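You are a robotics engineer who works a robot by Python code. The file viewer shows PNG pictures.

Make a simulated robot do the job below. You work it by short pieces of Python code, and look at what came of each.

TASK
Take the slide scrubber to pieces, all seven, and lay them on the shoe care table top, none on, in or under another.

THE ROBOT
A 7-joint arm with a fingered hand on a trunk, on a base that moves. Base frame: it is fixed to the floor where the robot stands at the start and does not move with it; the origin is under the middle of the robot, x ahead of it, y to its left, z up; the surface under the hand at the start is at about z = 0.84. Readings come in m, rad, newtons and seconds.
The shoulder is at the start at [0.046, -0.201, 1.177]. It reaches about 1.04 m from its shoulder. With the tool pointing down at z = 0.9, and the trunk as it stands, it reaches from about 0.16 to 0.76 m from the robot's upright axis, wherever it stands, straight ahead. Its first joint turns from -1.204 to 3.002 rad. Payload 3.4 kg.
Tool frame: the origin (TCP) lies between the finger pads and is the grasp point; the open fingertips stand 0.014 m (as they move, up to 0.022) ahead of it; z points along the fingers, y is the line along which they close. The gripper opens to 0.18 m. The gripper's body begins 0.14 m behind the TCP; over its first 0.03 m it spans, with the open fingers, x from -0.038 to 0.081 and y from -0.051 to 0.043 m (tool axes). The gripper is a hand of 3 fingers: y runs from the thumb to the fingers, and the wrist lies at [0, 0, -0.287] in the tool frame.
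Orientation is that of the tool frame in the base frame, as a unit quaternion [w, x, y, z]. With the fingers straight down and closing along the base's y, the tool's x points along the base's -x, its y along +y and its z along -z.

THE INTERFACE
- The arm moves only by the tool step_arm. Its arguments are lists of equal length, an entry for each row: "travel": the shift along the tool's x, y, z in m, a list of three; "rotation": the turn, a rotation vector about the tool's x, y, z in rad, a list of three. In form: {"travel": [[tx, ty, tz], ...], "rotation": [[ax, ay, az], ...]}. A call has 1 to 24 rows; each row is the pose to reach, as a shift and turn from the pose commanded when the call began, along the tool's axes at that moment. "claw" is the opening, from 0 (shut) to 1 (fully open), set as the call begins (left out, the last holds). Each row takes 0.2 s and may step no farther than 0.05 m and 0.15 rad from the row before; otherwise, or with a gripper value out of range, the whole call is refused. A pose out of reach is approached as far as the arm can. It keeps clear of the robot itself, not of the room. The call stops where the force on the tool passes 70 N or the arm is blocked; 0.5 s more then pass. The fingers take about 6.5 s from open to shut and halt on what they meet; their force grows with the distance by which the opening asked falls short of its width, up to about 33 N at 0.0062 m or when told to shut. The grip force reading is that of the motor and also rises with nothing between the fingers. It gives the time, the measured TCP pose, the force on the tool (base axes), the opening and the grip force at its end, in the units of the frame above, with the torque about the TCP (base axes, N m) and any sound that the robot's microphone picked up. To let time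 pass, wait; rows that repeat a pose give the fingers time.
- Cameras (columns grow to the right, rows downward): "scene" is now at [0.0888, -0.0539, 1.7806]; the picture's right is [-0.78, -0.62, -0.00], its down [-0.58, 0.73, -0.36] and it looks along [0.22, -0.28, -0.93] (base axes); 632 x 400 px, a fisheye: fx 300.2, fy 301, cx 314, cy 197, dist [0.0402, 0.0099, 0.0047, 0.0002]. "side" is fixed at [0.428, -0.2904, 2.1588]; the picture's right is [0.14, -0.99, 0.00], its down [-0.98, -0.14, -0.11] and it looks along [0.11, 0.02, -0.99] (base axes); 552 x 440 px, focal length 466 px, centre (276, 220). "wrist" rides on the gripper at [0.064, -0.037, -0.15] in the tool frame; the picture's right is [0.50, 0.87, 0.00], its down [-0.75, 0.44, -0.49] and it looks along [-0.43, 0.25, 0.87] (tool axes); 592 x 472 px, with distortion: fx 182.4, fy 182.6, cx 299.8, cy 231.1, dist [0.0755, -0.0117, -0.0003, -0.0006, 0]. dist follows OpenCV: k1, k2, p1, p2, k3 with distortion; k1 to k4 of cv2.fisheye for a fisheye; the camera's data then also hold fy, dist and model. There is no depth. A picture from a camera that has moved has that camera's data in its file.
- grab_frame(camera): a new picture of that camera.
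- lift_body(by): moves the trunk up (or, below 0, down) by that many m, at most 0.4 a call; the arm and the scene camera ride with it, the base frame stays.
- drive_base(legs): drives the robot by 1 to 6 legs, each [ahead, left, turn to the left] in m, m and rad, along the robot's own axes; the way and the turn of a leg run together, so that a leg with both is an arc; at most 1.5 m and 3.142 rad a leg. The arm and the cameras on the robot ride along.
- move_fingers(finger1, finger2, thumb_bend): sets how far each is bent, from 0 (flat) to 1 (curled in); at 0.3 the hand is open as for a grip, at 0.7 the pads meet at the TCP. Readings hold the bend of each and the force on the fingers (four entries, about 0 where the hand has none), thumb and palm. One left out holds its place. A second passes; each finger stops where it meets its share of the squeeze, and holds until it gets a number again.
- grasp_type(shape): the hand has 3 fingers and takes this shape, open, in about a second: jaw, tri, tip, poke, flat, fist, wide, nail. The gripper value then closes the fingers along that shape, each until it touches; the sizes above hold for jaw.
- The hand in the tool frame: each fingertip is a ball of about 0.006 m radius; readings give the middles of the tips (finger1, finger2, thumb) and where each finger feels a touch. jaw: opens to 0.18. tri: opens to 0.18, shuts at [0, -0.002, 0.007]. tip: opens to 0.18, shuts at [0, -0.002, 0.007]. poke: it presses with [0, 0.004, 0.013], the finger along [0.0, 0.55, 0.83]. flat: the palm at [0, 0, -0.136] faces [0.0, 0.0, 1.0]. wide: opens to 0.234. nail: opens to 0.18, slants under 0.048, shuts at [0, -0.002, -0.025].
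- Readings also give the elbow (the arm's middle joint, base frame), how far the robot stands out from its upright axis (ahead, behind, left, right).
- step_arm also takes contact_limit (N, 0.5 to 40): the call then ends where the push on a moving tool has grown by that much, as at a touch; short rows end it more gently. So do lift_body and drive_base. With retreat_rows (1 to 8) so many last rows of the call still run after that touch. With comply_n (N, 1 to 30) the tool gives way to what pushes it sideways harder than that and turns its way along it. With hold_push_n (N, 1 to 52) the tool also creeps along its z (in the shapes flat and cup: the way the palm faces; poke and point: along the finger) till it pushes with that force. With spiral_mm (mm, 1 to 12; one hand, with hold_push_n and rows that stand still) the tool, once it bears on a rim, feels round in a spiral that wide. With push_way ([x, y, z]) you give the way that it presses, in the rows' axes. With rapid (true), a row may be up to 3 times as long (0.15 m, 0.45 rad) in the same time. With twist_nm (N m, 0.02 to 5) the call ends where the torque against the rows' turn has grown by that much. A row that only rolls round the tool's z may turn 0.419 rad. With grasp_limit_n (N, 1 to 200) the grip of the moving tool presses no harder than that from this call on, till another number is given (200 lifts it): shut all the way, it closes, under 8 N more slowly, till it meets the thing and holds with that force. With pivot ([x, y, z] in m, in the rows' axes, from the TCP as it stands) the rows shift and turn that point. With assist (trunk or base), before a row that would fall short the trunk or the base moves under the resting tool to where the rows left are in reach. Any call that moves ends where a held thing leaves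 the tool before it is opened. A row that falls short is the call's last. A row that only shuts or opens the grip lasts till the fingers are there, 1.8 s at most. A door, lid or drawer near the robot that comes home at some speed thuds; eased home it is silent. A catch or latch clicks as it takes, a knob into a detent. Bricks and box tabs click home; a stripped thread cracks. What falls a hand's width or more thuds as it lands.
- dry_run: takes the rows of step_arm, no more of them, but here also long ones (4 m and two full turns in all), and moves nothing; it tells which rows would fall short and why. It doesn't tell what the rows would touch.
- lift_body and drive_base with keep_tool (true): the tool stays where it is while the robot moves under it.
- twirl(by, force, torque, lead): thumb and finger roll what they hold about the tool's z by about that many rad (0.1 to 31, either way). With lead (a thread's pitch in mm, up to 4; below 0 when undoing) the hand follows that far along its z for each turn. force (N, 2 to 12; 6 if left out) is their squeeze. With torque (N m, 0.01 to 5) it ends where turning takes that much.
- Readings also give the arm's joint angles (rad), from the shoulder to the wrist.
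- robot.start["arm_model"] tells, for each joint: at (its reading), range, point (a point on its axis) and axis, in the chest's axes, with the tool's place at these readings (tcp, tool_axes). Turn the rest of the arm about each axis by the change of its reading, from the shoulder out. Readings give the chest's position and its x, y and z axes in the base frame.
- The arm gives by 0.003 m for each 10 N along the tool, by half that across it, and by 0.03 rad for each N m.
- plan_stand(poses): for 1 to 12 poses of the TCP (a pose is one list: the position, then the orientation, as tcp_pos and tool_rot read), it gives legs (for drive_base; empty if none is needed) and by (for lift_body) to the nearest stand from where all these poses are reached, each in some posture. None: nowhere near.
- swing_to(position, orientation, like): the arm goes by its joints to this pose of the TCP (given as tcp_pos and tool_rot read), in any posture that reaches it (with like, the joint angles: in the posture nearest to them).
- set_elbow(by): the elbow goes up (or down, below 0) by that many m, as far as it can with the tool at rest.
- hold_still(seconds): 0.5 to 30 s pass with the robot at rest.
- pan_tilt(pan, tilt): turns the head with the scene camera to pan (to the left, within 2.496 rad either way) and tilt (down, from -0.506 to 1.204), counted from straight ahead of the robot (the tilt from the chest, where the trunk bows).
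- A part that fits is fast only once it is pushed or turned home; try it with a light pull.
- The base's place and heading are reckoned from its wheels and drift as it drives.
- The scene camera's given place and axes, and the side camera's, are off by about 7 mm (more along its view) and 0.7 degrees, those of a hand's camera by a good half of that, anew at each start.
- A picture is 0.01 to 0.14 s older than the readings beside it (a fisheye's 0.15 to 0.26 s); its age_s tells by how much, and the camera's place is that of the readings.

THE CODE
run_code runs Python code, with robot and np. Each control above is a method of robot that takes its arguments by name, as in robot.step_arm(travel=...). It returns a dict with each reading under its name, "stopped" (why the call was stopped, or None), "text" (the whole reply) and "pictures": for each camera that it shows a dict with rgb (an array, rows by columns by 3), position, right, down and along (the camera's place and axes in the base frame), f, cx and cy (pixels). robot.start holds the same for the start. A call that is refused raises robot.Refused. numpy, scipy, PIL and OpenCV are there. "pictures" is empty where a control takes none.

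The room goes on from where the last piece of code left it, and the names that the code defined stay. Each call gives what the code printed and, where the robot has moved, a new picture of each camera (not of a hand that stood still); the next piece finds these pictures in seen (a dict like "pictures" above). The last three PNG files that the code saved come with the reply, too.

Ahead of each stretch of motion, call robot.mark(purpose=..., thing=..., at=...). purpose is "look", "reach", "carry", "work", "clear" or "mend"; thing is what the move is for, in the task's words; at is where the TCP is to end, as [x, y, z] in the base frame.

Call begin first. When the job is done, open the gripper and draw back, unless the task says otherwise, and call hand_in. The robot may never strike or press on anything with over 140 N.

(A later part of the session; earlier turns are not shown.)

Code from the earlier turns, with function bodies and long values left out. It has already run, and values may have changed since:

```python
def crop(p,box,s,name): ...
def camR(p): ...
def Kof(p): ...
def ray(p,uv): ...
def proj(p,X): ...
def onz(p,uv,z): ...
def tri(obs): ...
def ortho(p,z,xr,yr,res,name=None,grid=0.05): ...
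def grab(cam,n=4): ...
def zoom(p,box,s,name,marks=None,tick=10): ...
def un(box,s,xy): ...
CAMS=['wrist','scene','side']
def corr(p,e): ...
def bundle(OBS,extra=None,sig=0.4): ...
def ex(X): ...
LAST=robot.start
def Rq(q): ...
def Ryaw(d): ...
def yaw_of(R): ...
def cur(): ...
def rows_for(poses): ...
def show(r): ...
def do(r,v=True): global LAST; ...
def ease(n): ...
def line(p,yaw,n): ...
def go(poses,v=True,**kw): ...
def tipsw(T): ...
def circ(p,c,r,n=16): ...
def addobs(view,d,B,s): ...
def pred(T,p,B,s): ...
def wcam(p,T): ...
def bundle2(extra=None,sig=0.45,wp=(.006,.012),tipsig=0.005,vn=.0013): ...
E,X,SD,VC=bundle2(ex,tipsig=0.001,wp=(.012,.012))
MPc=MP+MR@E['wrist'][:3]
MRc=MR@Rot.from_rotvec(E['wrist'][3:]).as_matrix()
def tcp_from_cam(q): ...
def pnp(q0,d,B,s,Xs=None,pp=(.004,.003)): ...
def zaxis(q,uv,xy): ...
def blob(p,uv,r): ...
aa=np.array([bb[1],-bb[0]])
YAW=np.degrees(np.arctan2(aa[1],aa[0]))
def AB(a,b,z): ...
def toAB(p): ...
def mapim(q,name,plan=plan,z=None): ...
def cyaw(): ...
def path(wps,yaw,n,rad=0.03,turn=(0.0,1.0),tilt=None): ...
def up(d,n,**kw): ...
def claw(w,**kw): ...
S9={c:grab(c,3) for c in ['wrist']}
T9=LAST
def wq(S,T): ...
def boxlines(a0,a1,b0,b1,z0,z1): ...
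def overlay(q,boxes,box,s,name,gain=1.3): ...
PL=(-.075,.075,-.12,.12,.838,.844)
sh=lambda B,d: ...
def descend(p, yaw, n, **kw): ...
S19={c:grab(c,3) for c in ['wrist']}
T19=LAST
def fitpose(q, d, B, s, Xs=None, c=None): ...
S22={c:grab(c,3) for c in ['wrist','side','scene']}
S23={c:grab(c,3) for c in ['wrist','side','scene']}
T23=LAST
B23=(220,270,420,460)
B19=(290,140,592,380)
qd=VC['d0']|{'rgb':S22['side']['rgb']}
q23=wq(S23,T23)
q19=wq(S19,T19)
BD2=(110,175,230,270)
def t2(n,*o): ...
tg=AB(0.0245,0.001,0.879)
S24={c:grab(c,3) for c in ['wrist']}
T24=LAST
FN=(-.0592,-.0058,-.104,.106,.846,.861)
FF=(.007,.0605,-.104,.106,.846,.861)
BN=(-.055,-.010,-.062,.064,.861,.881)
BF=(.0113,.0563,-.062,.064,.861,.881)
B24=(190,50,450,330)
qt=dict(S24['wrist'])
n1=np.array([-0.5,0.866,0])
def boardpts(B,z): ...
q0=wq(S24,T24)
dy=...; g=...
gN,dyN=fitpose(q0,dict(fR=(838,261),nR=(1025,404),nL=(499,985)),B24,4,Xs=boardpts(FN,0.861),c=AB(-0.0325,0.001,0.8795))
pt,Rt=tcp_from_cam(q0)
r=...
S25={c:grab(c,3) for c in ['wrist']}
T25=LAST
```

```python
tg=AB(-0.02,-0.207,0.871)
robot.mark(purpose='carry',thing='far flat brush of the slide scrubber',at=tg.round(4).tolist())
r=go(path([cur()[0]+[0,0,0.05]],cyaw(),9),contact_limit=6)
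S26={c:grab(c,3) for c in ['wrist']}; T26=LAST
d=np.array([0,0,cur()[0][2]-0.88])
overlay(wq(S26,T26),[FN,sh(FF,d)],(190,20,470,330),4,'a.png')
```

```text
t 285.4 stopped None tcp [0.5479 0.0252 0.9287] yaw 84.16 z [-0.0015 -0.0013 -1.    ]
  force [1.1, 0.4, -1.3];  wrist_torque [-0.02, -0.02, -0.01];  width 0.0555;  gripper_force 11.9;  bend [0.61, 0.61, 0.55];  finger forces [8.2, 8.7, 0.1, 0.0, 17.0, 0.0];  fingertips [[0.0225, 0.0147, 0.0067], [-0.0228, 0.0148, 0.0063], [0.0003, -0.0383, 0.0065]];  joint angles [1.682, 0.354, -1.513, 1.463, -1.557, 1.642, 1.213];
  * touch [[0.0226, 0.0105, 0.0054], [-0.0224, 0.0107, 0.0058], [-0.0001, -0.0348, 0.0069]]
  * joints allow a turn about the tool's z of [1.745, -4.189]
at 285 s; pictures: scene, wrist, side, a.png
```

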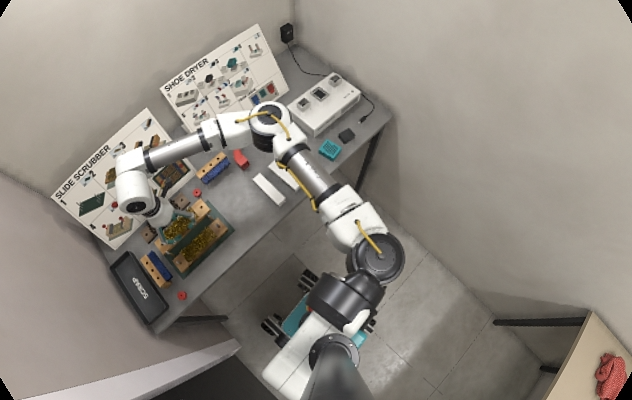

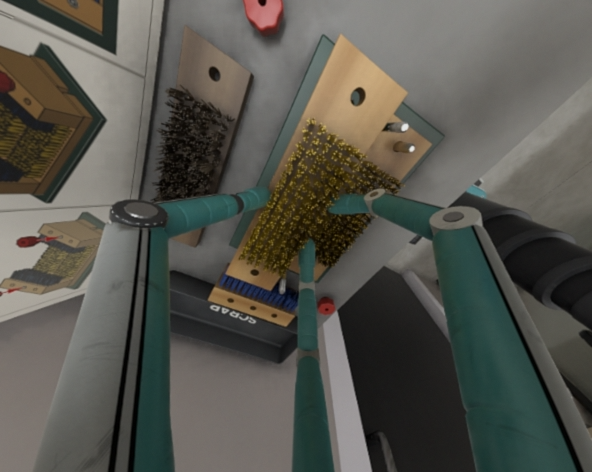

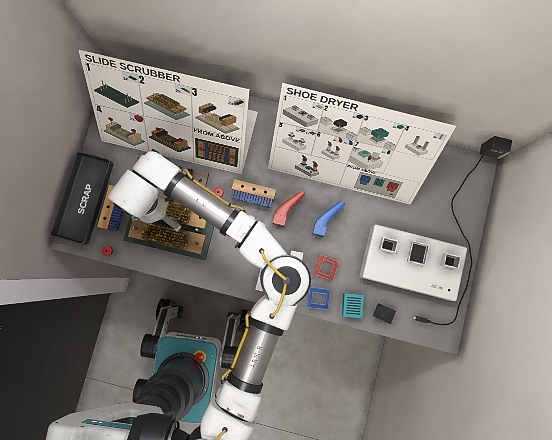

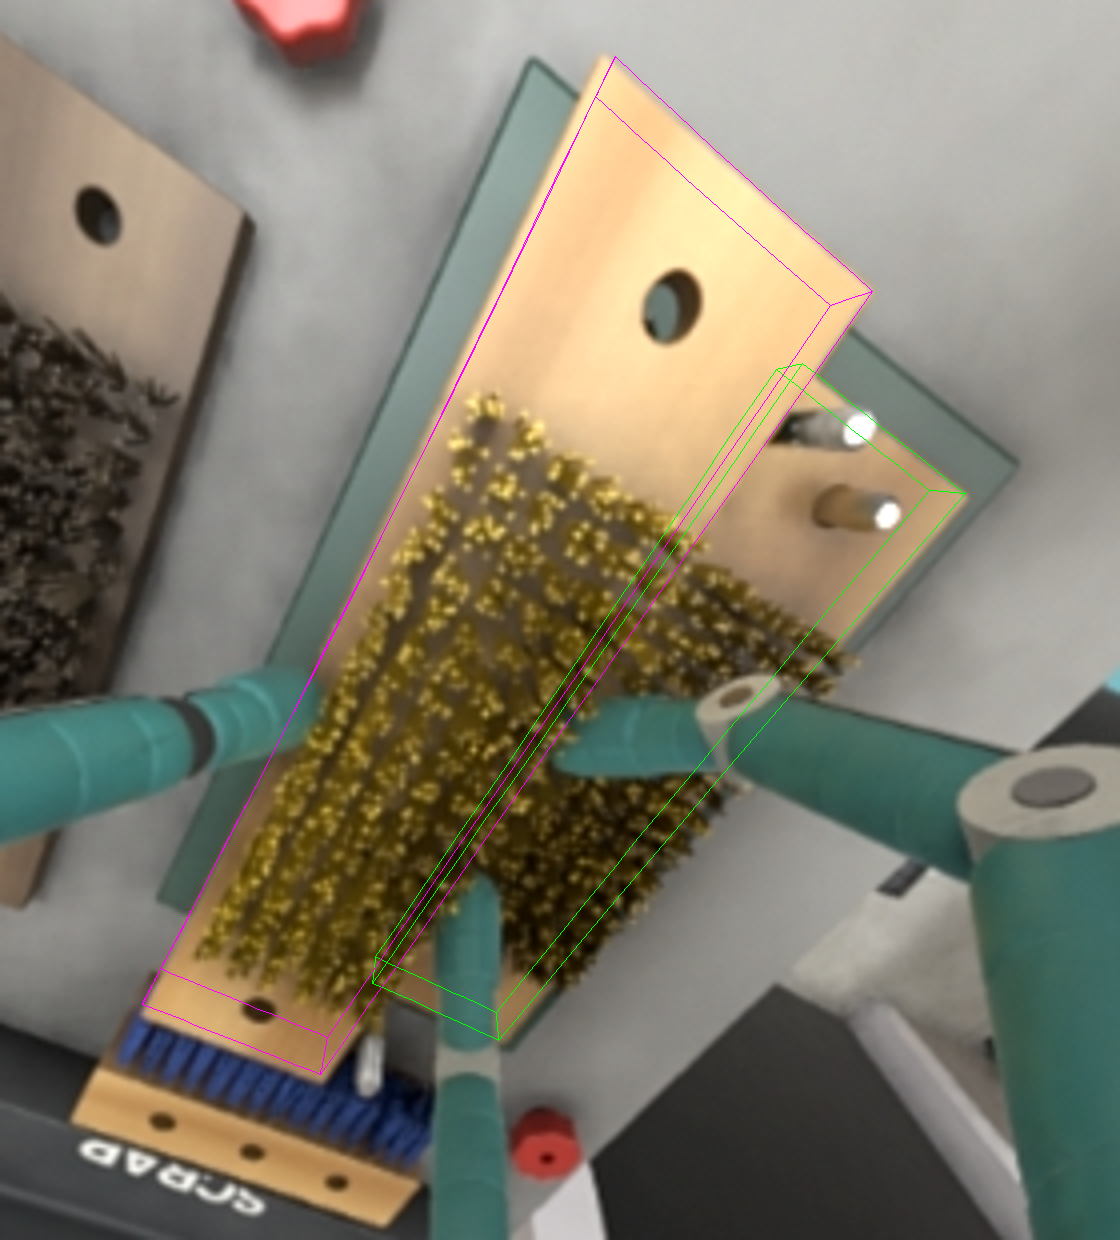

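```python
p0=cur()[0]
ps=path([np.r_[p0[:2]+0.003*aa,0.98],AB(-0.02,-0.207,0.98),AB(-0.02,-0.207,0.89)],180+YAW,22,rad=0.022,turn=(0.2,0.76))
for p,R in ps[:7]: print(toAB(p),round(yaw_of(R),1))
r=go(ps)
if r['stopped'] is None and r['finger forces'][4]>3:
    r=descend(AB(-0.02,-0.207,0.867),180+YAW,8,contact_limit=3.5)
S27={c:grab(c,3) for c in CAMS}; T27=LAST
mapim(wq(S27,T27),'a.png',plan={'flatN':(-0.139,-0.086,-0.105,0.105)},z=0.838)
```

```text
[0.0229 0.0031 0.9374] 84.2
[0.0235 0.0031 0.9481] 84.2
[0.0242 0.0029 0.9604] 84.2
[ 0.024  -0.0013  0.9734] 84.2
[ 0.0216 -0.0145  0.9798] 88.5
[ 0.0181 -0.0305  0.98  ] 95.8
[ 0.0145 -0.0475  0.98  ] 103.0
t 290.3 stopped None tcp [ 0.4818 -0.1794  0.8896] yaw 173.46 z [-0.0041 -0.0018 -1.    ]
  force [-0.2, 0.1, -0.7];  wrist_torque [-0.03, 0.02, -0.01];  width 0.0555;  gripper_force 12.3;  bend [0.61, 0.61, 0.55];  finger forces [8.1, 8.4, 0.1, 0.0, 16.5, 0.0];  fingertips [[0.0225, 0.0147, 0.0067], [-0.0228, 0.0148, 0.0063], [0.0003, -0.0383, 0.0065]];  joint angles [1.566, 0.909, -1.461, 1.878, -1.613, 1.63, -0.492];
  * touch [[0.0229, 0.0107, 0.0054], [-0.0222, 0.0109, 0.0059], [-0.0004, -0.0351, 0.0071]]
  * joints allow a turn about the tool's z of [3.491, -2.443]
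t 292.3 stopped None tcp [ 0.4831 -0.1789  0.8693] yaw 173.58 z [ 0.006  -0.0003 -1.    ]
  force [-0.4, -0.4, -0.4];  wrist_torque [-0.01, 0.09, 0.01];  width 0.0556;  gripper_force 11.8;  bend [0.61, 0.61, 0.55];  finger forces [8.0, 8.4, 0.0, 0.0, 16.6, 0.1];  fingertips [[0.0225, 0.0147, 0.0067], [-0.0228, 0.0148, 0.0063], [0.0003, -0.0383, 0.0065]];  joint angles [1.532, 0.909, -1.473, 1.881, -1.653, 1.595, -0.49];
  * touch [[0.023, 0.0114, 0.0057], [-0.0218, 0.011, 0.0062], [0.0, -0.0347, 0.0073]]
  * joints allow a turn about the tool's z of [3.491, -2.443]
at 292 s; pictures: scene, wrist, side, a.png
```

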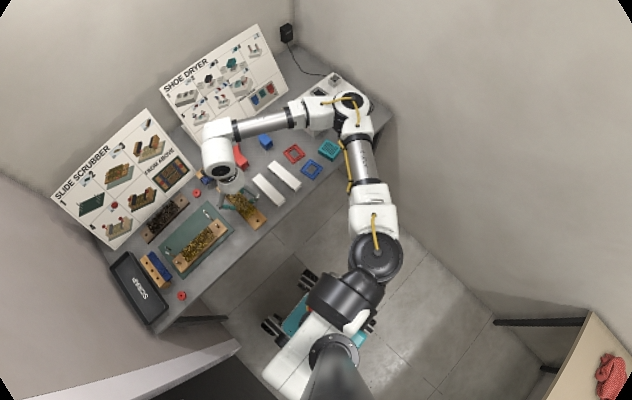

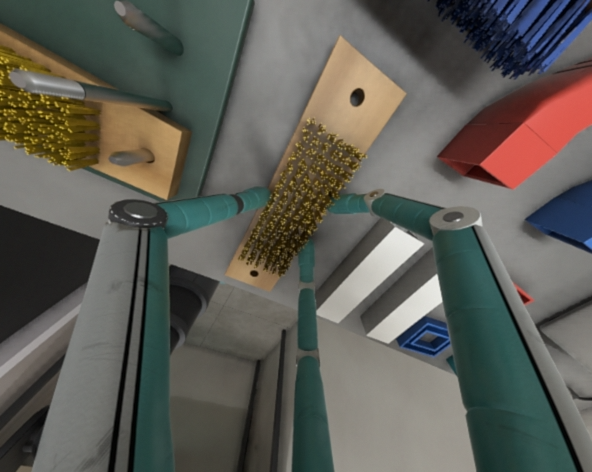

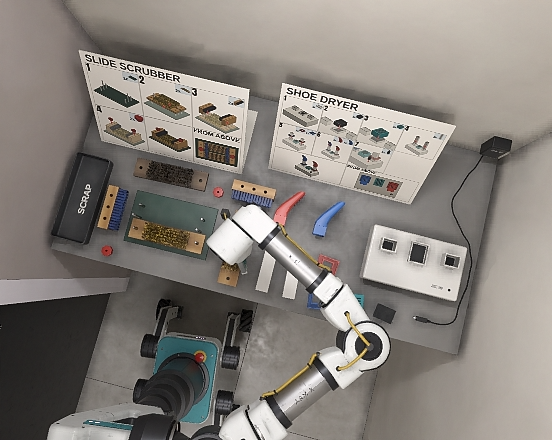

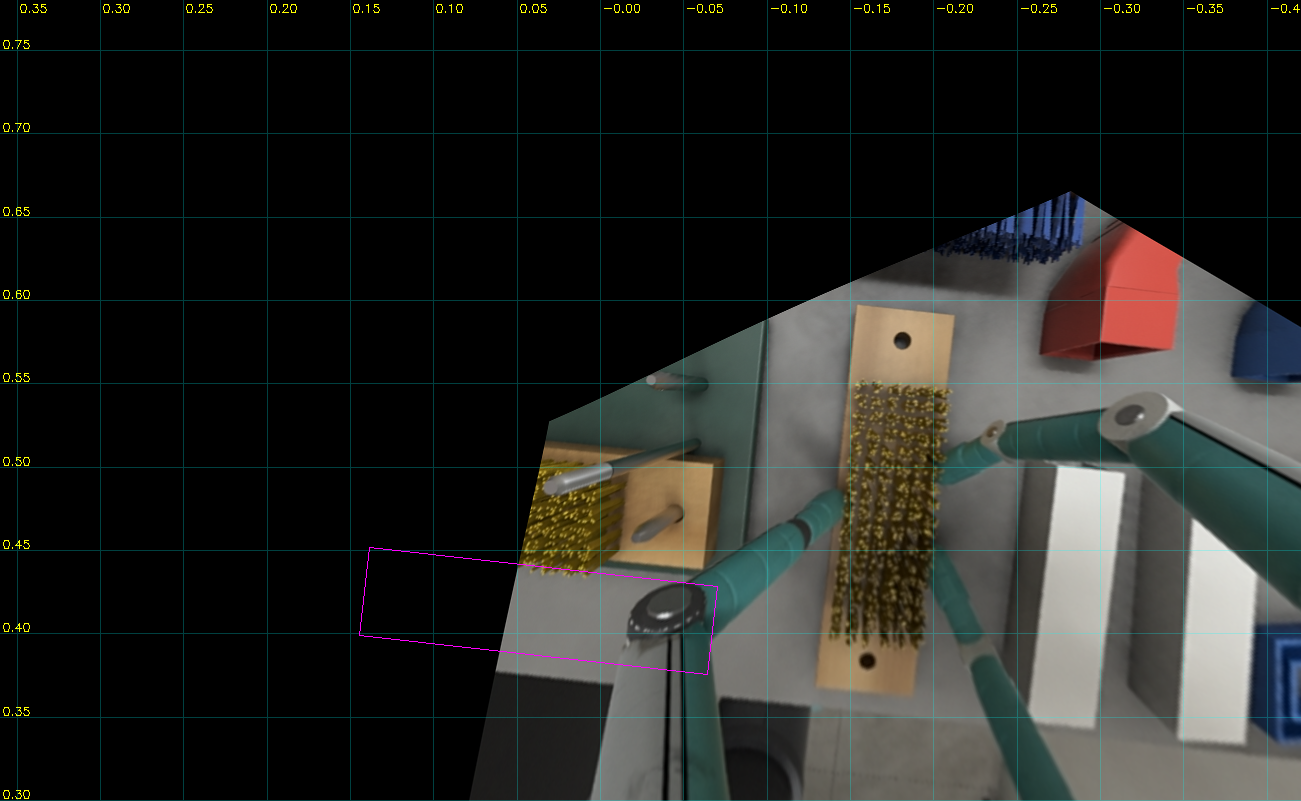

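```python
robot.mark(purpose='clear',thing='far flat brush of the slide scrubber',at=[0.483,-0.179,0.92])
r=do(robot.step_arm(travel=[[0,0,0.001]]*5,rotation=[[0,0,0]]*5,claw=0.08/0.18))
gT=gN+np.r_[-0.0105*aa,0]
if max(r['finger forces'])<1:
    robot.mark(purpose='reach',thing='near flat brush of the slide scrubber',at=gT.round(4).tolist())
    p0=cur()[0]
    r=go(path([np.r_[p0[:2],0.965],np.r_[gT[:2],0.965],np.r_[gT[:2],0.903]],90+YAW+dyN,19,rad=0.025,turn=(0.15,0.78)),claw=0.087/0.18)
S28={c:grab(c,3) for c in ['wrist']}; T28=LAST
overlay(wq(S28,T28),[FN,PL,BN],(190,20,520,330),3,'a.png'); zoom(S28['wrist'],B24,4,'b.png',tick=20)
```

```text
t 293.8 stopped None tcp [ 0.4835 -0.1784  0.8664] yaw 173.58 z [ 0.008  -0.0004 -1.    ]
  force [-0.1, 0.0, 0.3];  wrist_torque [-0.01, -0.01, 0.01];  width 0.0794;  gripper_force 0.0;  bend [0.52, 0.52, 0.53];  finger forces [0.0, 0.0, 0.1, 0.1, 0.0, 0.0];  fingertips [[0.0392, 0.0225, 0.0069], [-0.0415, 0.0236, 0.0076], [-0.0005, -0.0456, 0.0082]];  joint angles [1.529, 0.911, -1.475, 1.883, -1.656, 1.59, -0.489];
  * mean force [-0.08, -0.12, 0.79]
  * joints allow a turn about the tool's z of [3.491, -2.443]
t 298.1 stopped None tcp [0.4832 0.0303 0.9036] yaw 84.16 z [-0.0013  0.0015 -1.    ]
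  force [-0.2, 0.4, -0.6];  wrist_torque [-0.01, 0.02, -0.01];  width 0.087;  gripper_force 0.1;  bend [0.51, 0.51, 0.51];  finger forces [0.0, 0.0, 0.0, 0.1, 0.0, 0.2];  fingertips [[0.0427, 0.025, 0.0083], [-0.0427, 0.0249, 0.008], [0.0007, -0.0497, 0.0075]];  joint angles [1.641, 0.387, -1.522, 1.679, -1.583, 1.618, 1.393];
  * joints allow a turn about the tool's z of [1.571, -4.363]
at 298 s; pictures: scene, wrist, side, a.png, b.png
```

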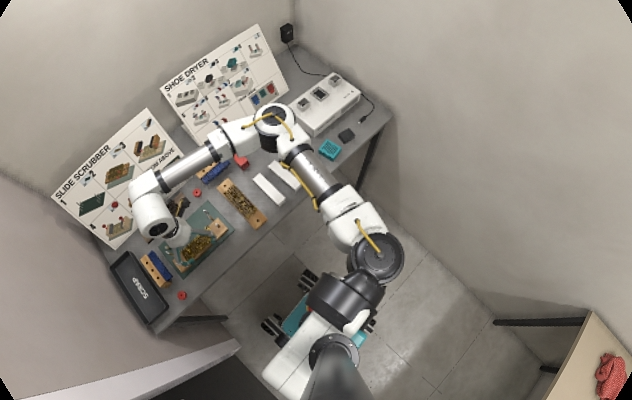

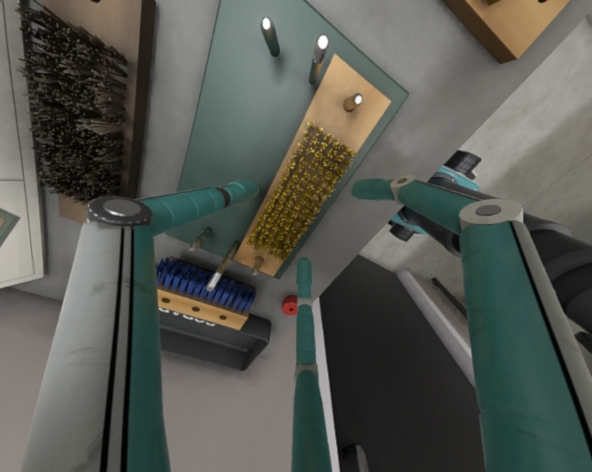

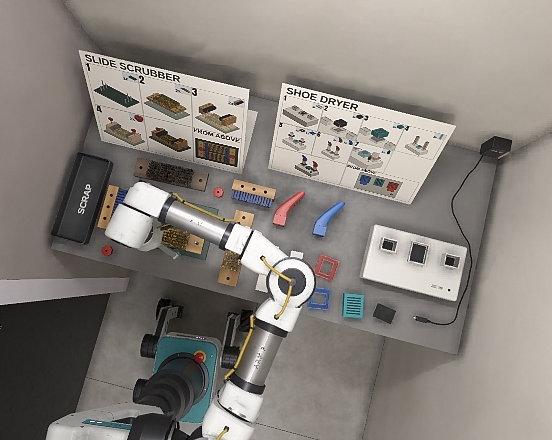

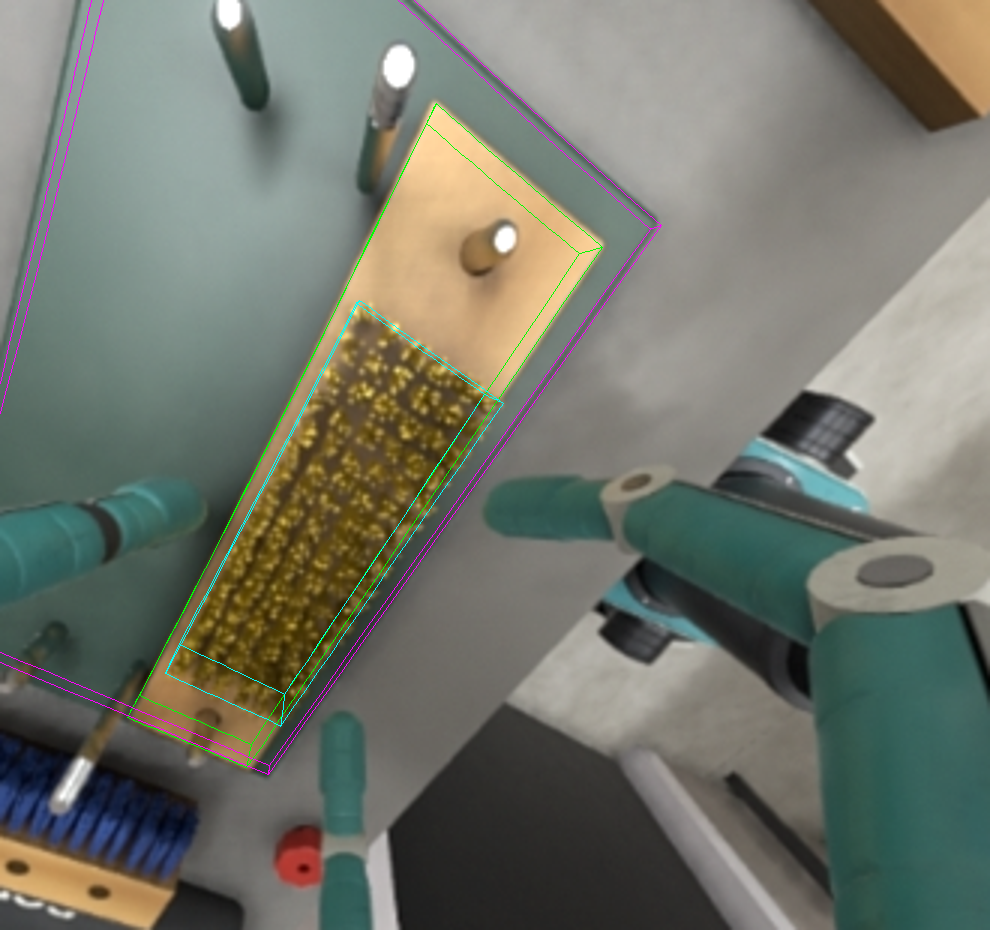

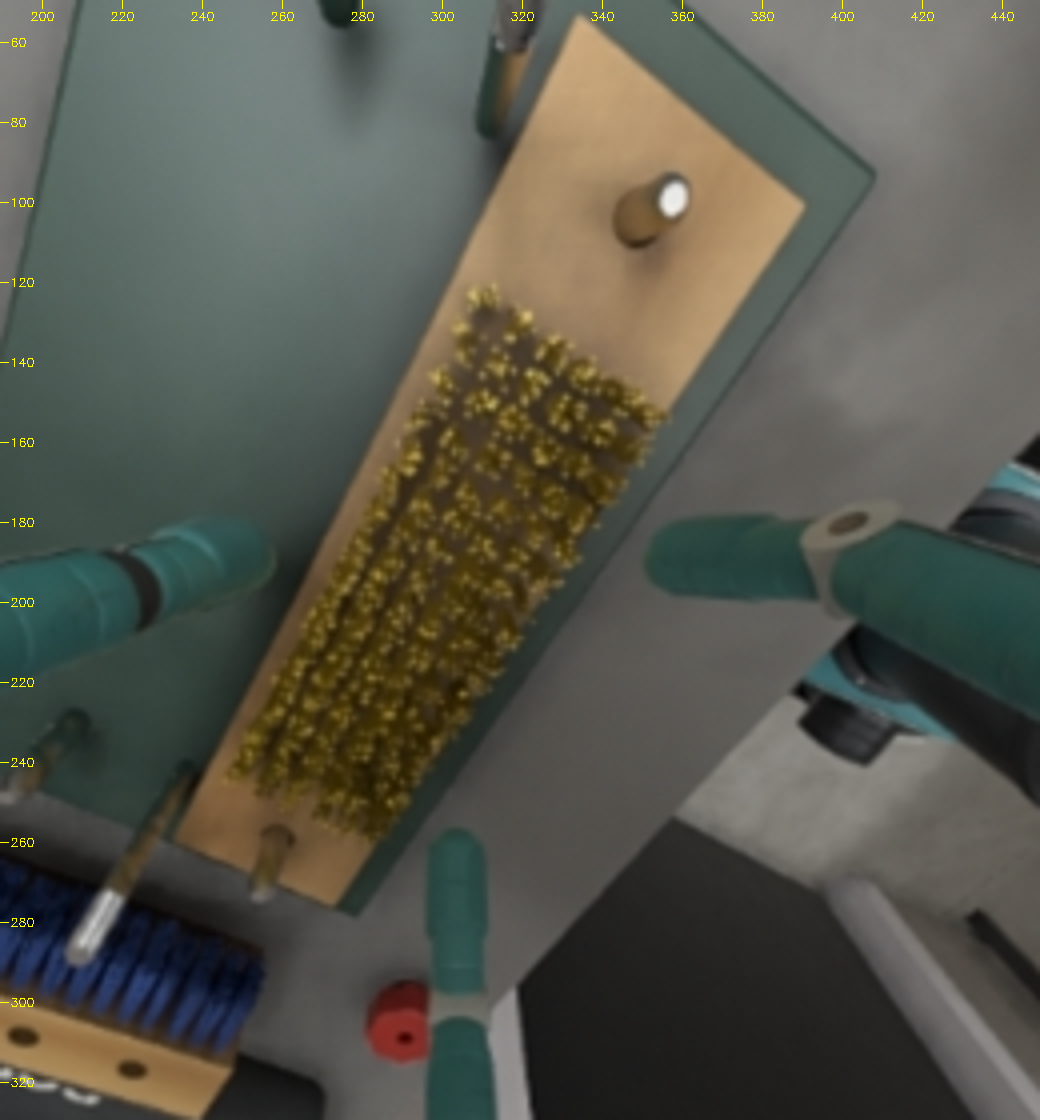

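```python
q0=wq(S28,T28)
g,dy=fitpose(q0,dict(fR=(579,13),nR=(807,206),fL=(175,839),nL=(336,906)),B24,4,Xs=boardpts(FN,0.861),c=AB(-0.0325-0.0105,0.001,0.8795))
for n,uv,z in [('plate NR',(876,174),.846),('plate NL',(359,916),.846),('edge',(1040,520-85),.838),('edge',(675,817),.838),('edge',(520,985),.838)]: print(n,toAB(onz(q0,un(B24,4,uv),z)))
print('edge',toAB(onz(q0,un((190,20),3,(988,200)),.838)))
pt,Rt=tcp_from_cam(q0); print(g,pt,cur()[0])
r=descend(g+cur()[0]-pt,90+YAW+dy,6,claw=0.08/0.18,contact_limit=3.5)
if r['stopped'] is None and max(r['finger forces'])<2:
    r=claw(0.048,grasp_limit_n=12)
    if min(np.array(r['finger forces'])[[0,1,4]])>3:
        robot.mark(purpose='carry',thing='near flat brush of the slide scrubber',at=AB(-0.124,-0.005,0.869).round(4).tolist())
        r=go(path([cur()[0]+[0,0,0.05]],cyaw(),9),contact_limit=6)
S29={c:grab(c,3) for c in ['wrist']}; T29=LAST
d=np.array([0,0,cur()[0][2]-0.88])
overlay(wq(S29,T29),[PL,sh(FN,d)],(190,20,470,330),4,'a.png')
```

```text
shift [-0.0008 -0.0005] deg 0.5683372901544176 rms 0.4263119139974963
plate NR [-0.0724 -0.1196  0.846 ]
plate NL [-0.0753  0.1193  0.846 ]
edge [-0.1504 -0.1054  0.838 ]
edge [-0.1496  0.0324  0.838 ]
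edge [-0.1489  0.1261  0.838 ]
edge [-0.1503 -0.1679  0.838 ]
[0.4819 0.0298 0.8795] [0.4831 0.03   0.9042] [0.4832 0.0303 0.9036]
t 299.7 stopped None tcp [0.4812 0.0295 0.8778] yaw 84.16 z [-0.0013  0.0015 -1.    ]
  force [-0.4, 0.6, 0.6];  wrist_torque [-0.01, -0.03, 0.0];  width 0.0798;  gripper_force 0.0;  bend [0.52, 0.52, 0.52];  finger forces [0.0, 0.1, 0.1, 0.1, 0.1, 0.0];  fingertips [[0.0398, 0.0227, 0.0065], [-0.0403, 0.0227, 0.0072], [-0.0002, -0.0465, 0.0075]];  joint angles [1.606, 0.391, -1.543, 1.684, -1.618, 1.587, 1.395];
  * joints allow a turn about the tool's z of [1.571, -4.363]
t 301.1 stopped None tcp [0.4815 0.0293 0.8774] yaw 84.16 z [-0.0013  0.0015 -1.    ]
  force [1.8, -0.2, 0.5];  wrist_torque [0.0, -0.02, 0.01];  width 0.0547;  gripper_force 11.7;  bend [0.62, 0.62, 0.56];  finger forces [7.1, 7.3, 0.0, 0.0, 15.9, 0.0];  fingertips [[0.0213, 0.0162, 0.0049], [-0.0209, 0.0154, 0.0047], [0.0, -0.0375, 0.0074]];  joint angles [1.606, 0.391, -1.545, 1.684, -1.618, 1.587, 1.395];
  * mean force [1.55, -0.09, 0.03]
  * touch [[0.0211, 0.0118, 0.0043], [-0.0214, 0.0121, 0.0044], [0.0004, -0.0338, 0.0065]]
  * joints allow a turn about the tool's z of [1.571, -4.363]
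t 303.8 stopped None tcp [0.4828 0.0306 0.9283] yaw 84.16 z [-0.0013  0.0015 -1.    ]
  force [1.0, -0.1, -2.2];  wrist_torque [-0.02, 0.01, 0.01];  width 0.0551;  gripper_force 12.2;  bend [0.62, 0.62, 0.56];  finger forces [9.0, 8.3, 0.1, 0.1, 17.6, 0.0];  fingertips [[0.0216, 0.0151, 0.0058], [-0.022, 0.0158, 0.0052], [0.0007, -0.0383, 0.0073]];  joint angles [1.669, 0.387, -1.496, 1.679, -1.552, 1.651, 1.395];
  * touch [[0.0208, 0.0104, 0.0066], [-0.0221, 0.0108, 0.0048], [0.0003, -0.0353, 0.0067]]
  * joints allow a turn about the tool's z of [1.571, -4.363]
at 304 s; pictures: scene, wrist, side, a.png
```

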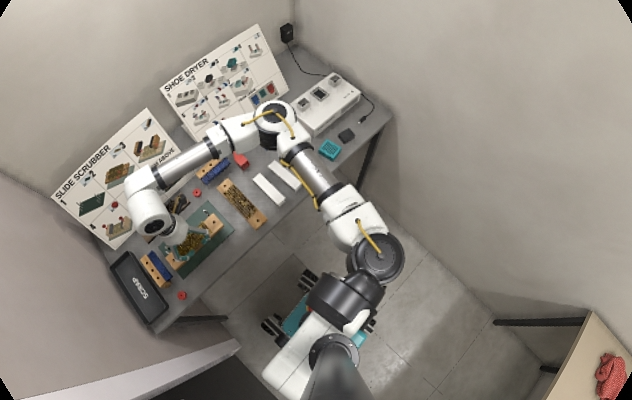

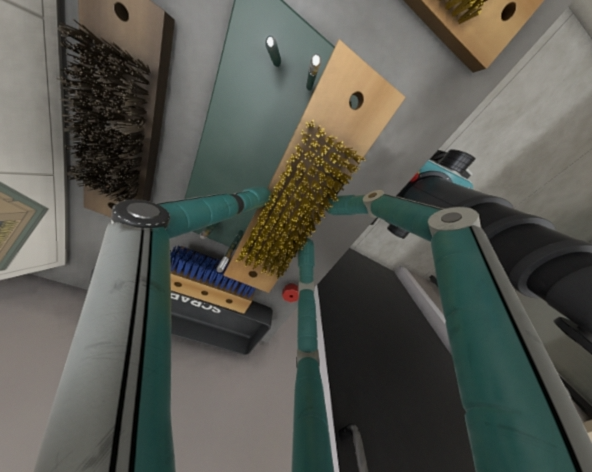

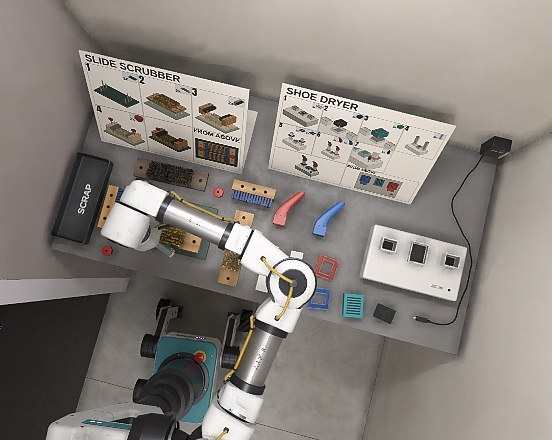

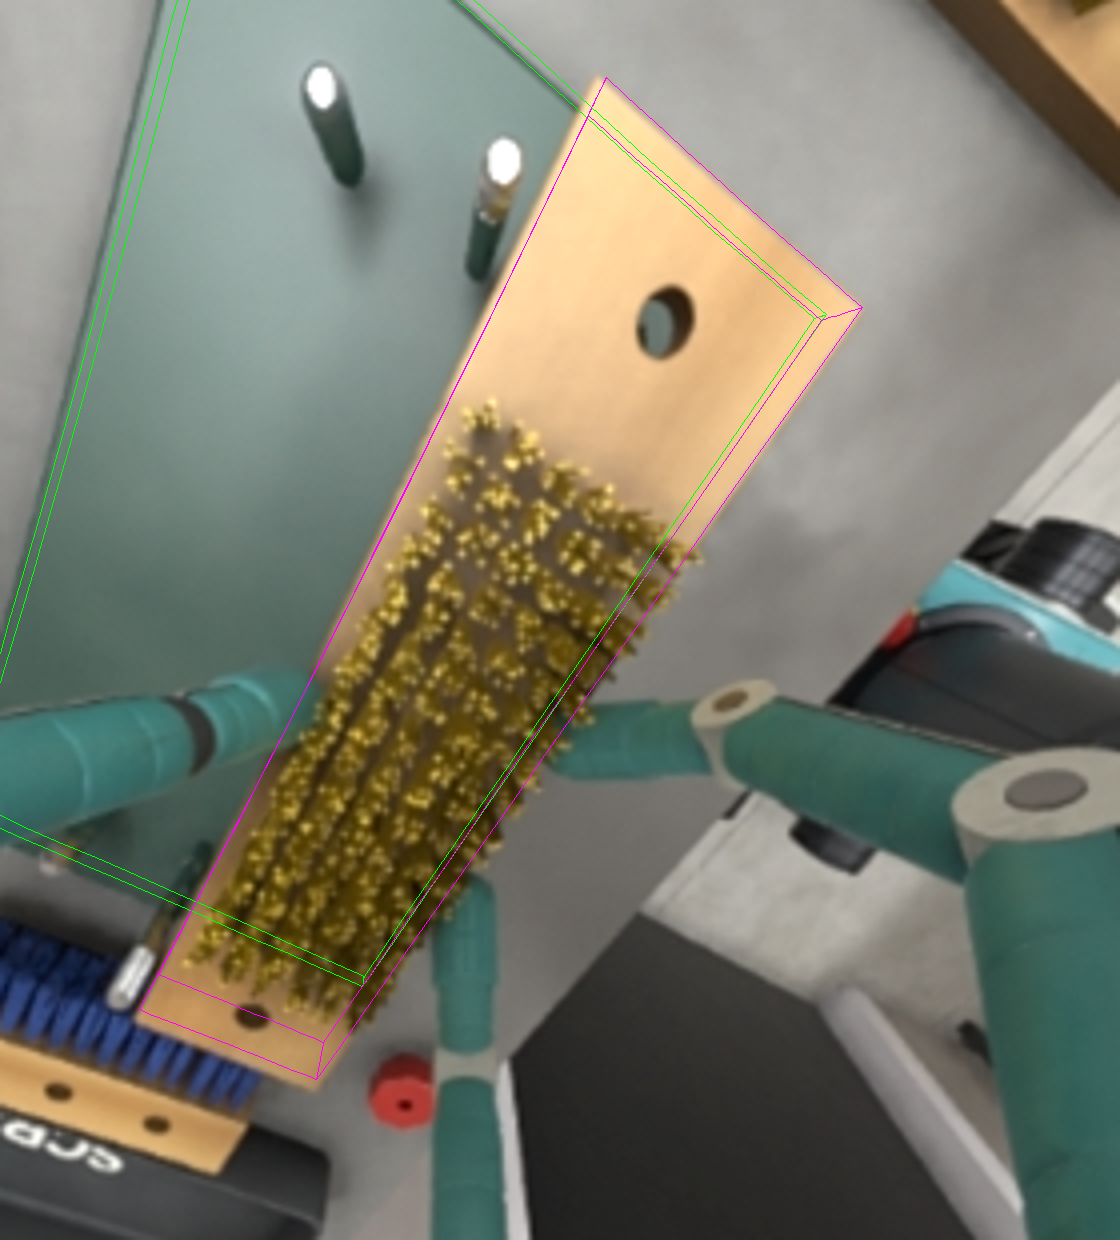

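```python
robot.mark(purpose='carry',thing='near flat brush of the slide scrubber',at=AB(-0.124,-0.012,0.869).round(4).tolist())
p0=cur()[0]
r=go(path([np.r_[p0[:2],0.946],AB(-0.124,-0.012,0.946),AB(-0.124,-0.012,0.888)],90+YAW+0.2,11,rad=0.022))
S30={c:grab(c,3) for c in ['wrist']}; T30=LAST
B30=(180,0,480,330)
q0=wq(S30,T30); pa=toAB(tcp_from_cam(q0)[0]); print(pa)
zoom(S30['wrist'],B30,4,'a.png',tick=20)
mapim(corr(grab('side',3),E['side']),'b.png',plan={})
```

```text
t 306.8 stopped None tcp [0.4004 0.0274 0.8886] yaw 83.68 z [ 0.0025 -0.0058 -1.    ]
  force [0.1, -0.3, -0.3];  wrist_torque [-0.02, 0.01, 0.0];  width 0.0542;  gripper_force 11.8;  bend [0.62, 0.61, 0.56];  finger forces [8.9, 8.1, 0.0, 0.0, 17.3, 0.1];  fingertips [[0.0216, 0.0151, 0.0058], [-0.0227, 0.0146, 0.006], [0.0007, -0.0383, 0.0073]];  joint angles [1.623, 0.412, -1.545, 1.93, -1.6, 1.6, 1.63];
  * touch [[0.022, 0.0112, 0.0058], [-0.022, 0.0108, 0.0061], [0.001, -0.035, 0.0068]]
  * joints allow a turn about the tool's z of [1.396, -4.538]
[-0.1243 -0.0117  0.8884]
at 307 s; pictures: scene, wrist, side, a.png, b.png
```

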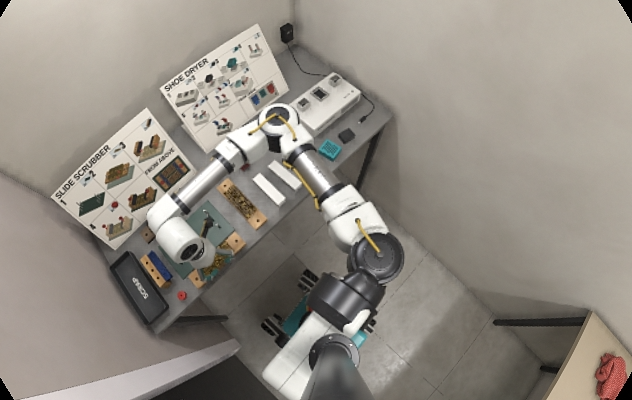

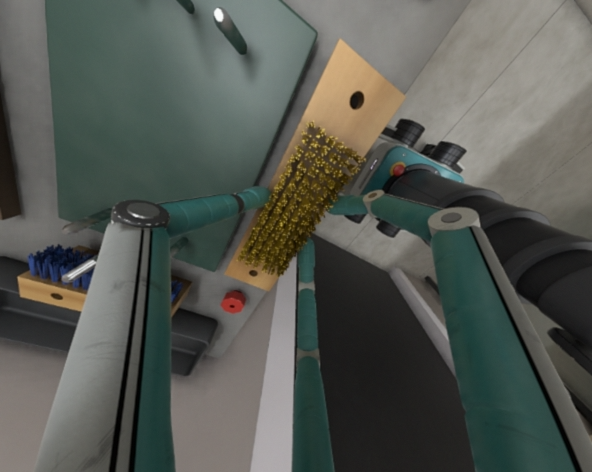

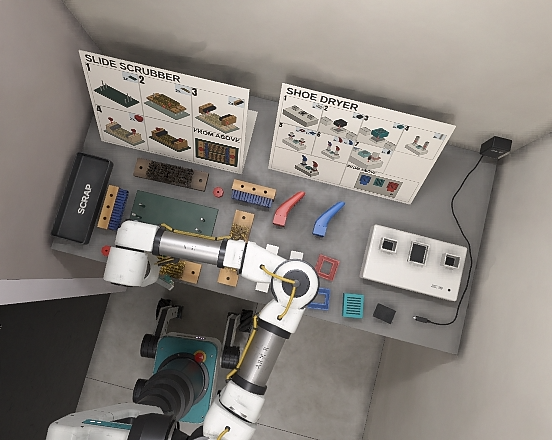

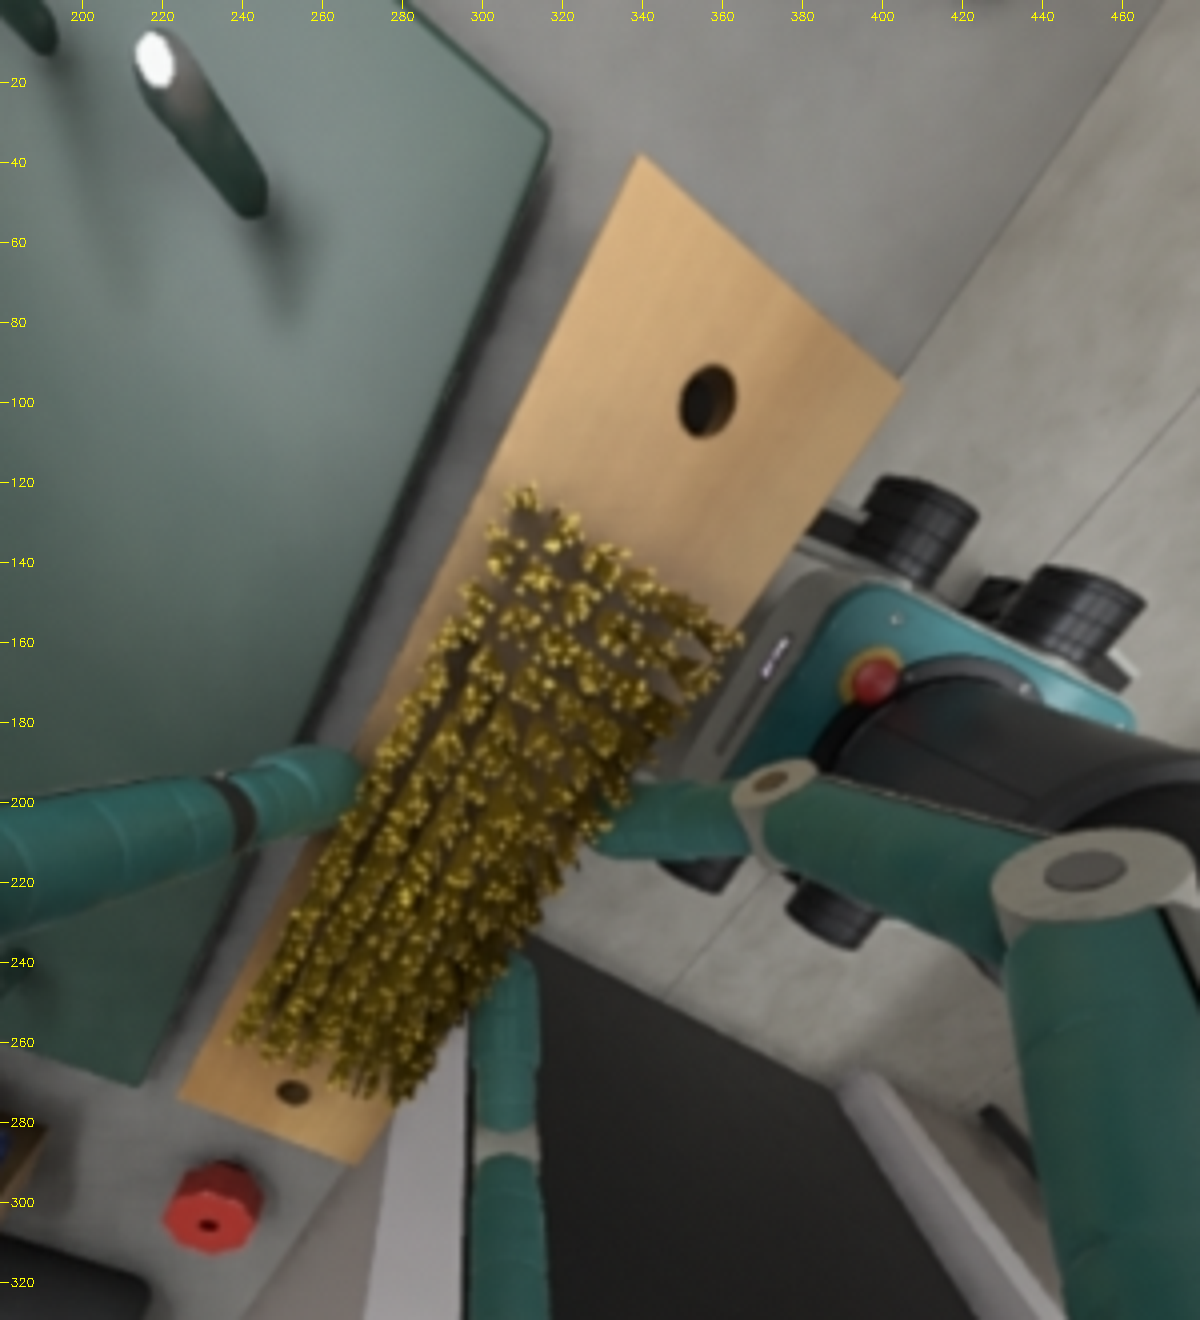

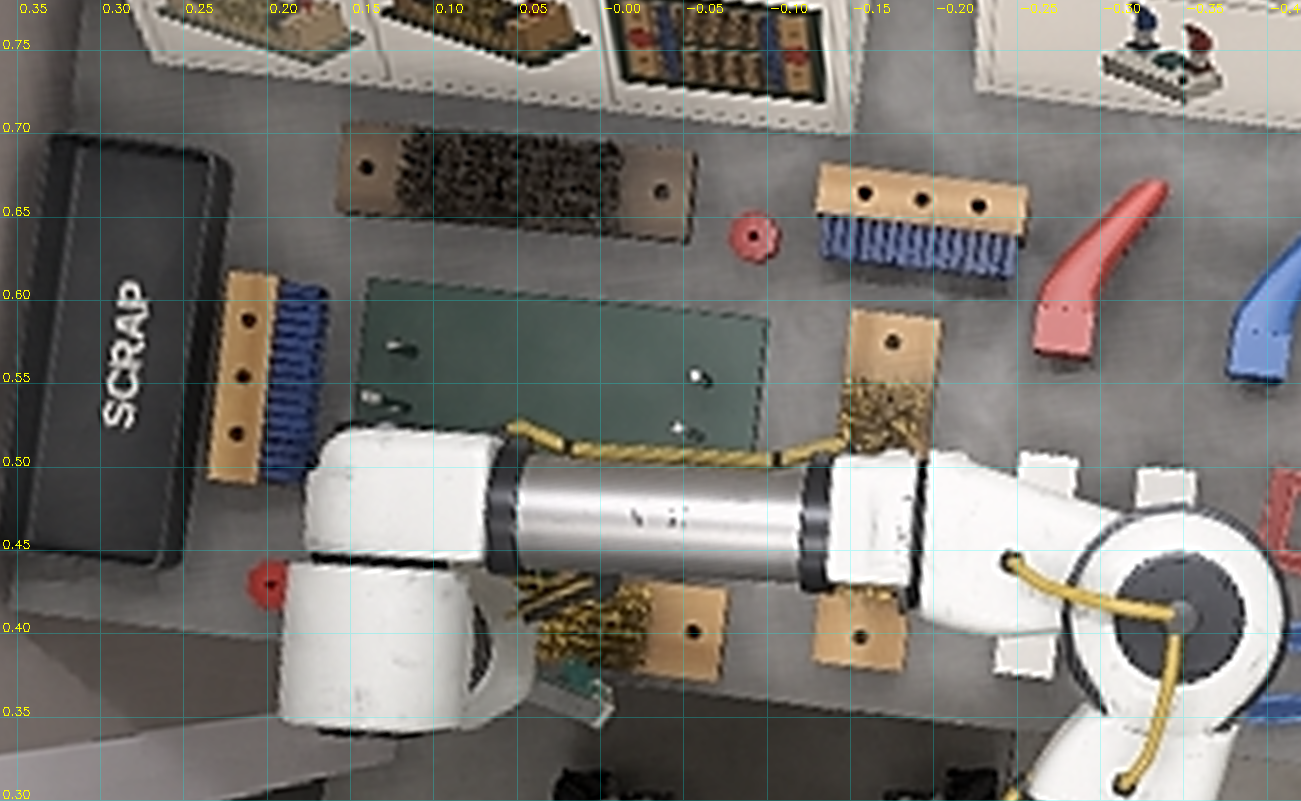

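```python
zt=pa[2]-0.018
M={n:toAB(onz(q0,un(B30,4,uv),z)) for n,uv,z in [('pNR',(550,135),.846),('pNL',(136,1088),.846),('e1',(1000,228),.838),('e2',(300,1240),.838),('fR',(640,152),zt),('nR',(906,388),zt),('fL',(177,1097),zt),('nL',(359,1165),zt)]}
for k,v in M.items(): print(k,v)
da=np.mean([M[k][0] for k in ['pNR','pNL','e1','e2']])-np.mean([M[k][0] for k in ['fR','nR','fL','nL']]); print('da',da)
da=float(np.clip(da,-0.003,0.003))
r=descend(np.r_[cur()[0][:2]+da*aa,0.8655],90+YAW+0.1,8,contact_limit=3.5)
```

```text
pNR [-0.072  -0.1188  0.846 ]
pNL [-0.0739  0.1215  0.846 ]
e1 [-0.1496 -0.1512  0.838 ]
e2 [-0.1485  0.1712  0.838 ]
fR [-0.0867 -0.1167  0.8704]
nR [-0.1414 -0.1165  0.8704]
fL [-0.0863  0.0938  0.8704]
nL [-0.1401  0.093   0.8704]
da 0.0026196479284966434
t 309.0 stopped stopped in row 8: the force on the tool changed by as much as was asked; the commanded pose now lies on the row's line, as far along as the tool got tcp [0.4022 0.0252 0.8684] yaw 84.00 z [-0.0042  0.0016 -1.    ]
  force [0.7, 0.6, 0.5];  wrist_torque [0.0, -0.04, 0.04];  width 0.0542;  gripper_force 11.8;  bend [0.62, 0.61, 0.56];  finger forces [9.0, 8.3, 0.1, 0.1, 16.9, 0.0];  fingertips [[0.0216, 0.0151, 0.0058], [-0.0227, 0.0146, 0.006], [0.0007, -0.0383, 0.0073]];  joint angles [1.592, 0.419, -1.562, 1.922, -1.63, 1.574, 1.604];
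  * touch [[0.0212, 0.0113, 0.0063], [-0.0222, 0.0113, 0.0056], [-0.0002, -0.0354, 0.007]]
  * joints allow a turn about the tool's z of [1.396, -4.538]
  * stopped in row 8 the force on the tool changed by as much as was asked; the commanded pose now lies on the row's line, as far along as the tool got
at 309 s; pictures: scene, wrist, side
```

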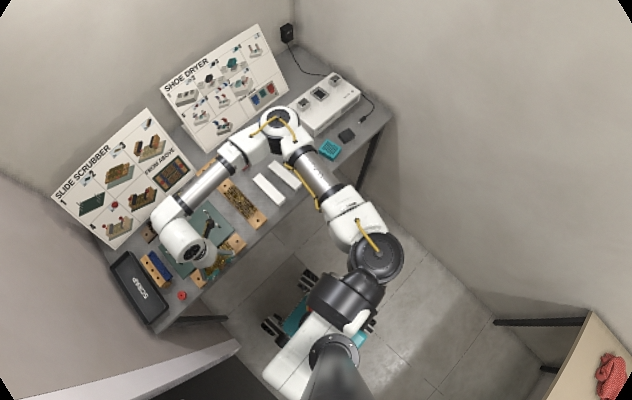

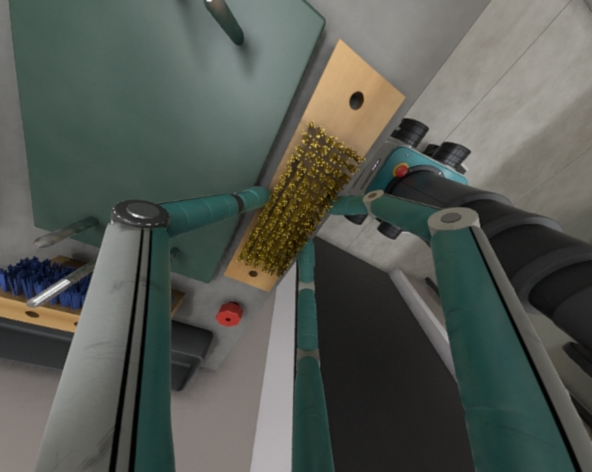

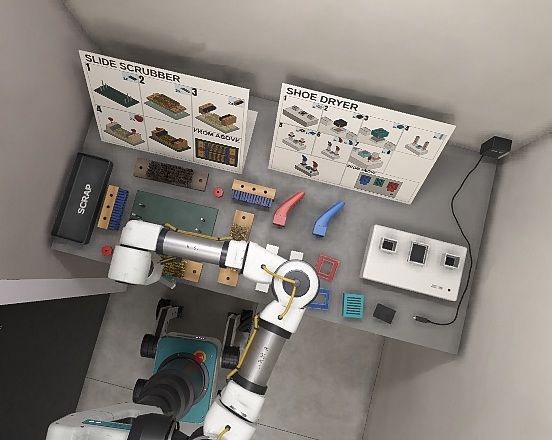

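```python
robot.mark(purpose='clear',thing='near flat brush of the slide scrubber',at=[0.35,-0.06,1.04])
r=claw(0.082)
if max(r['finger forces'])<1:
    p0=cur()[0]
    r=go(path([np.r_[p0[:2],0.98],[0.35,-0.06,1.04]],cyaw(),17,rad=0.06),claw=1.0)
SF={c:grab(c,4) for c in CAMS}; TF=LAST
mapim(corr(SF['side'],E['side']),'a.png',plan={})
mapim(wq(SF,TF),'b.png',plan={})
crop(SF['scene'],(90,110,330,340),5,'c.png')
```

```text
t 310.4 stopped None tcp [0.4024 0.025  0.8681] yaw 84.00 z [-0.0042  0.0016 -1.    ]
  force [0.3, -0.6, 0.7];  wrist_torque [-0.03, 0.02, 0.0];  width 0.0825;  gripper_force 0.1;  bend [0.52, 0.52, 0.51];  finger forces [0.0, 0.0, 0.1, 0.1, 0.0, 0.0];  fingertips [[0.0396, 0.0241, 0.0071], [-0.0408, 0.024, 0.0076], [0.0003, -0.0471, 0.0073]];  joint angles [1.592, 0.419, -1.562, 1.92, -1.63, 1.574, 1.604];
  * mean force [-0.14, 0.24, 0.26]
  * joints allow a turn about the tool's z of [1.396, -4.538]
t 314.3 stopped None tcp [ 0.3479 -0.0589  1.0407] yaw 84.25 z [ 0.0055 -0.0031 -1.    ]
  force [0.0, -0.1, 0.3];  wrist_torque [0.0, 0.01, 0.0];  width 0.1797;  gripper_force 0.0;  bend [0.3, 0.3, 0.26];  finger forces [0.1, 0.0, 0.0, 0.0, 0.0, 0.0];  fingertips [[0.0832, 0.0481, 0.0065], [-0.0837, 0.0483, 0.0071], [0.0001, -0.0967, 0.0075]];  joint angles [1.876, 0.635, -1.393, 2.121, -1.258, 1.742, 1.628];
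  * joints allow a turn about the tool's z of [1.396, -4.712]
at 314 s; pictures: scene, wrist, side, a.png, b.png, c.png
```

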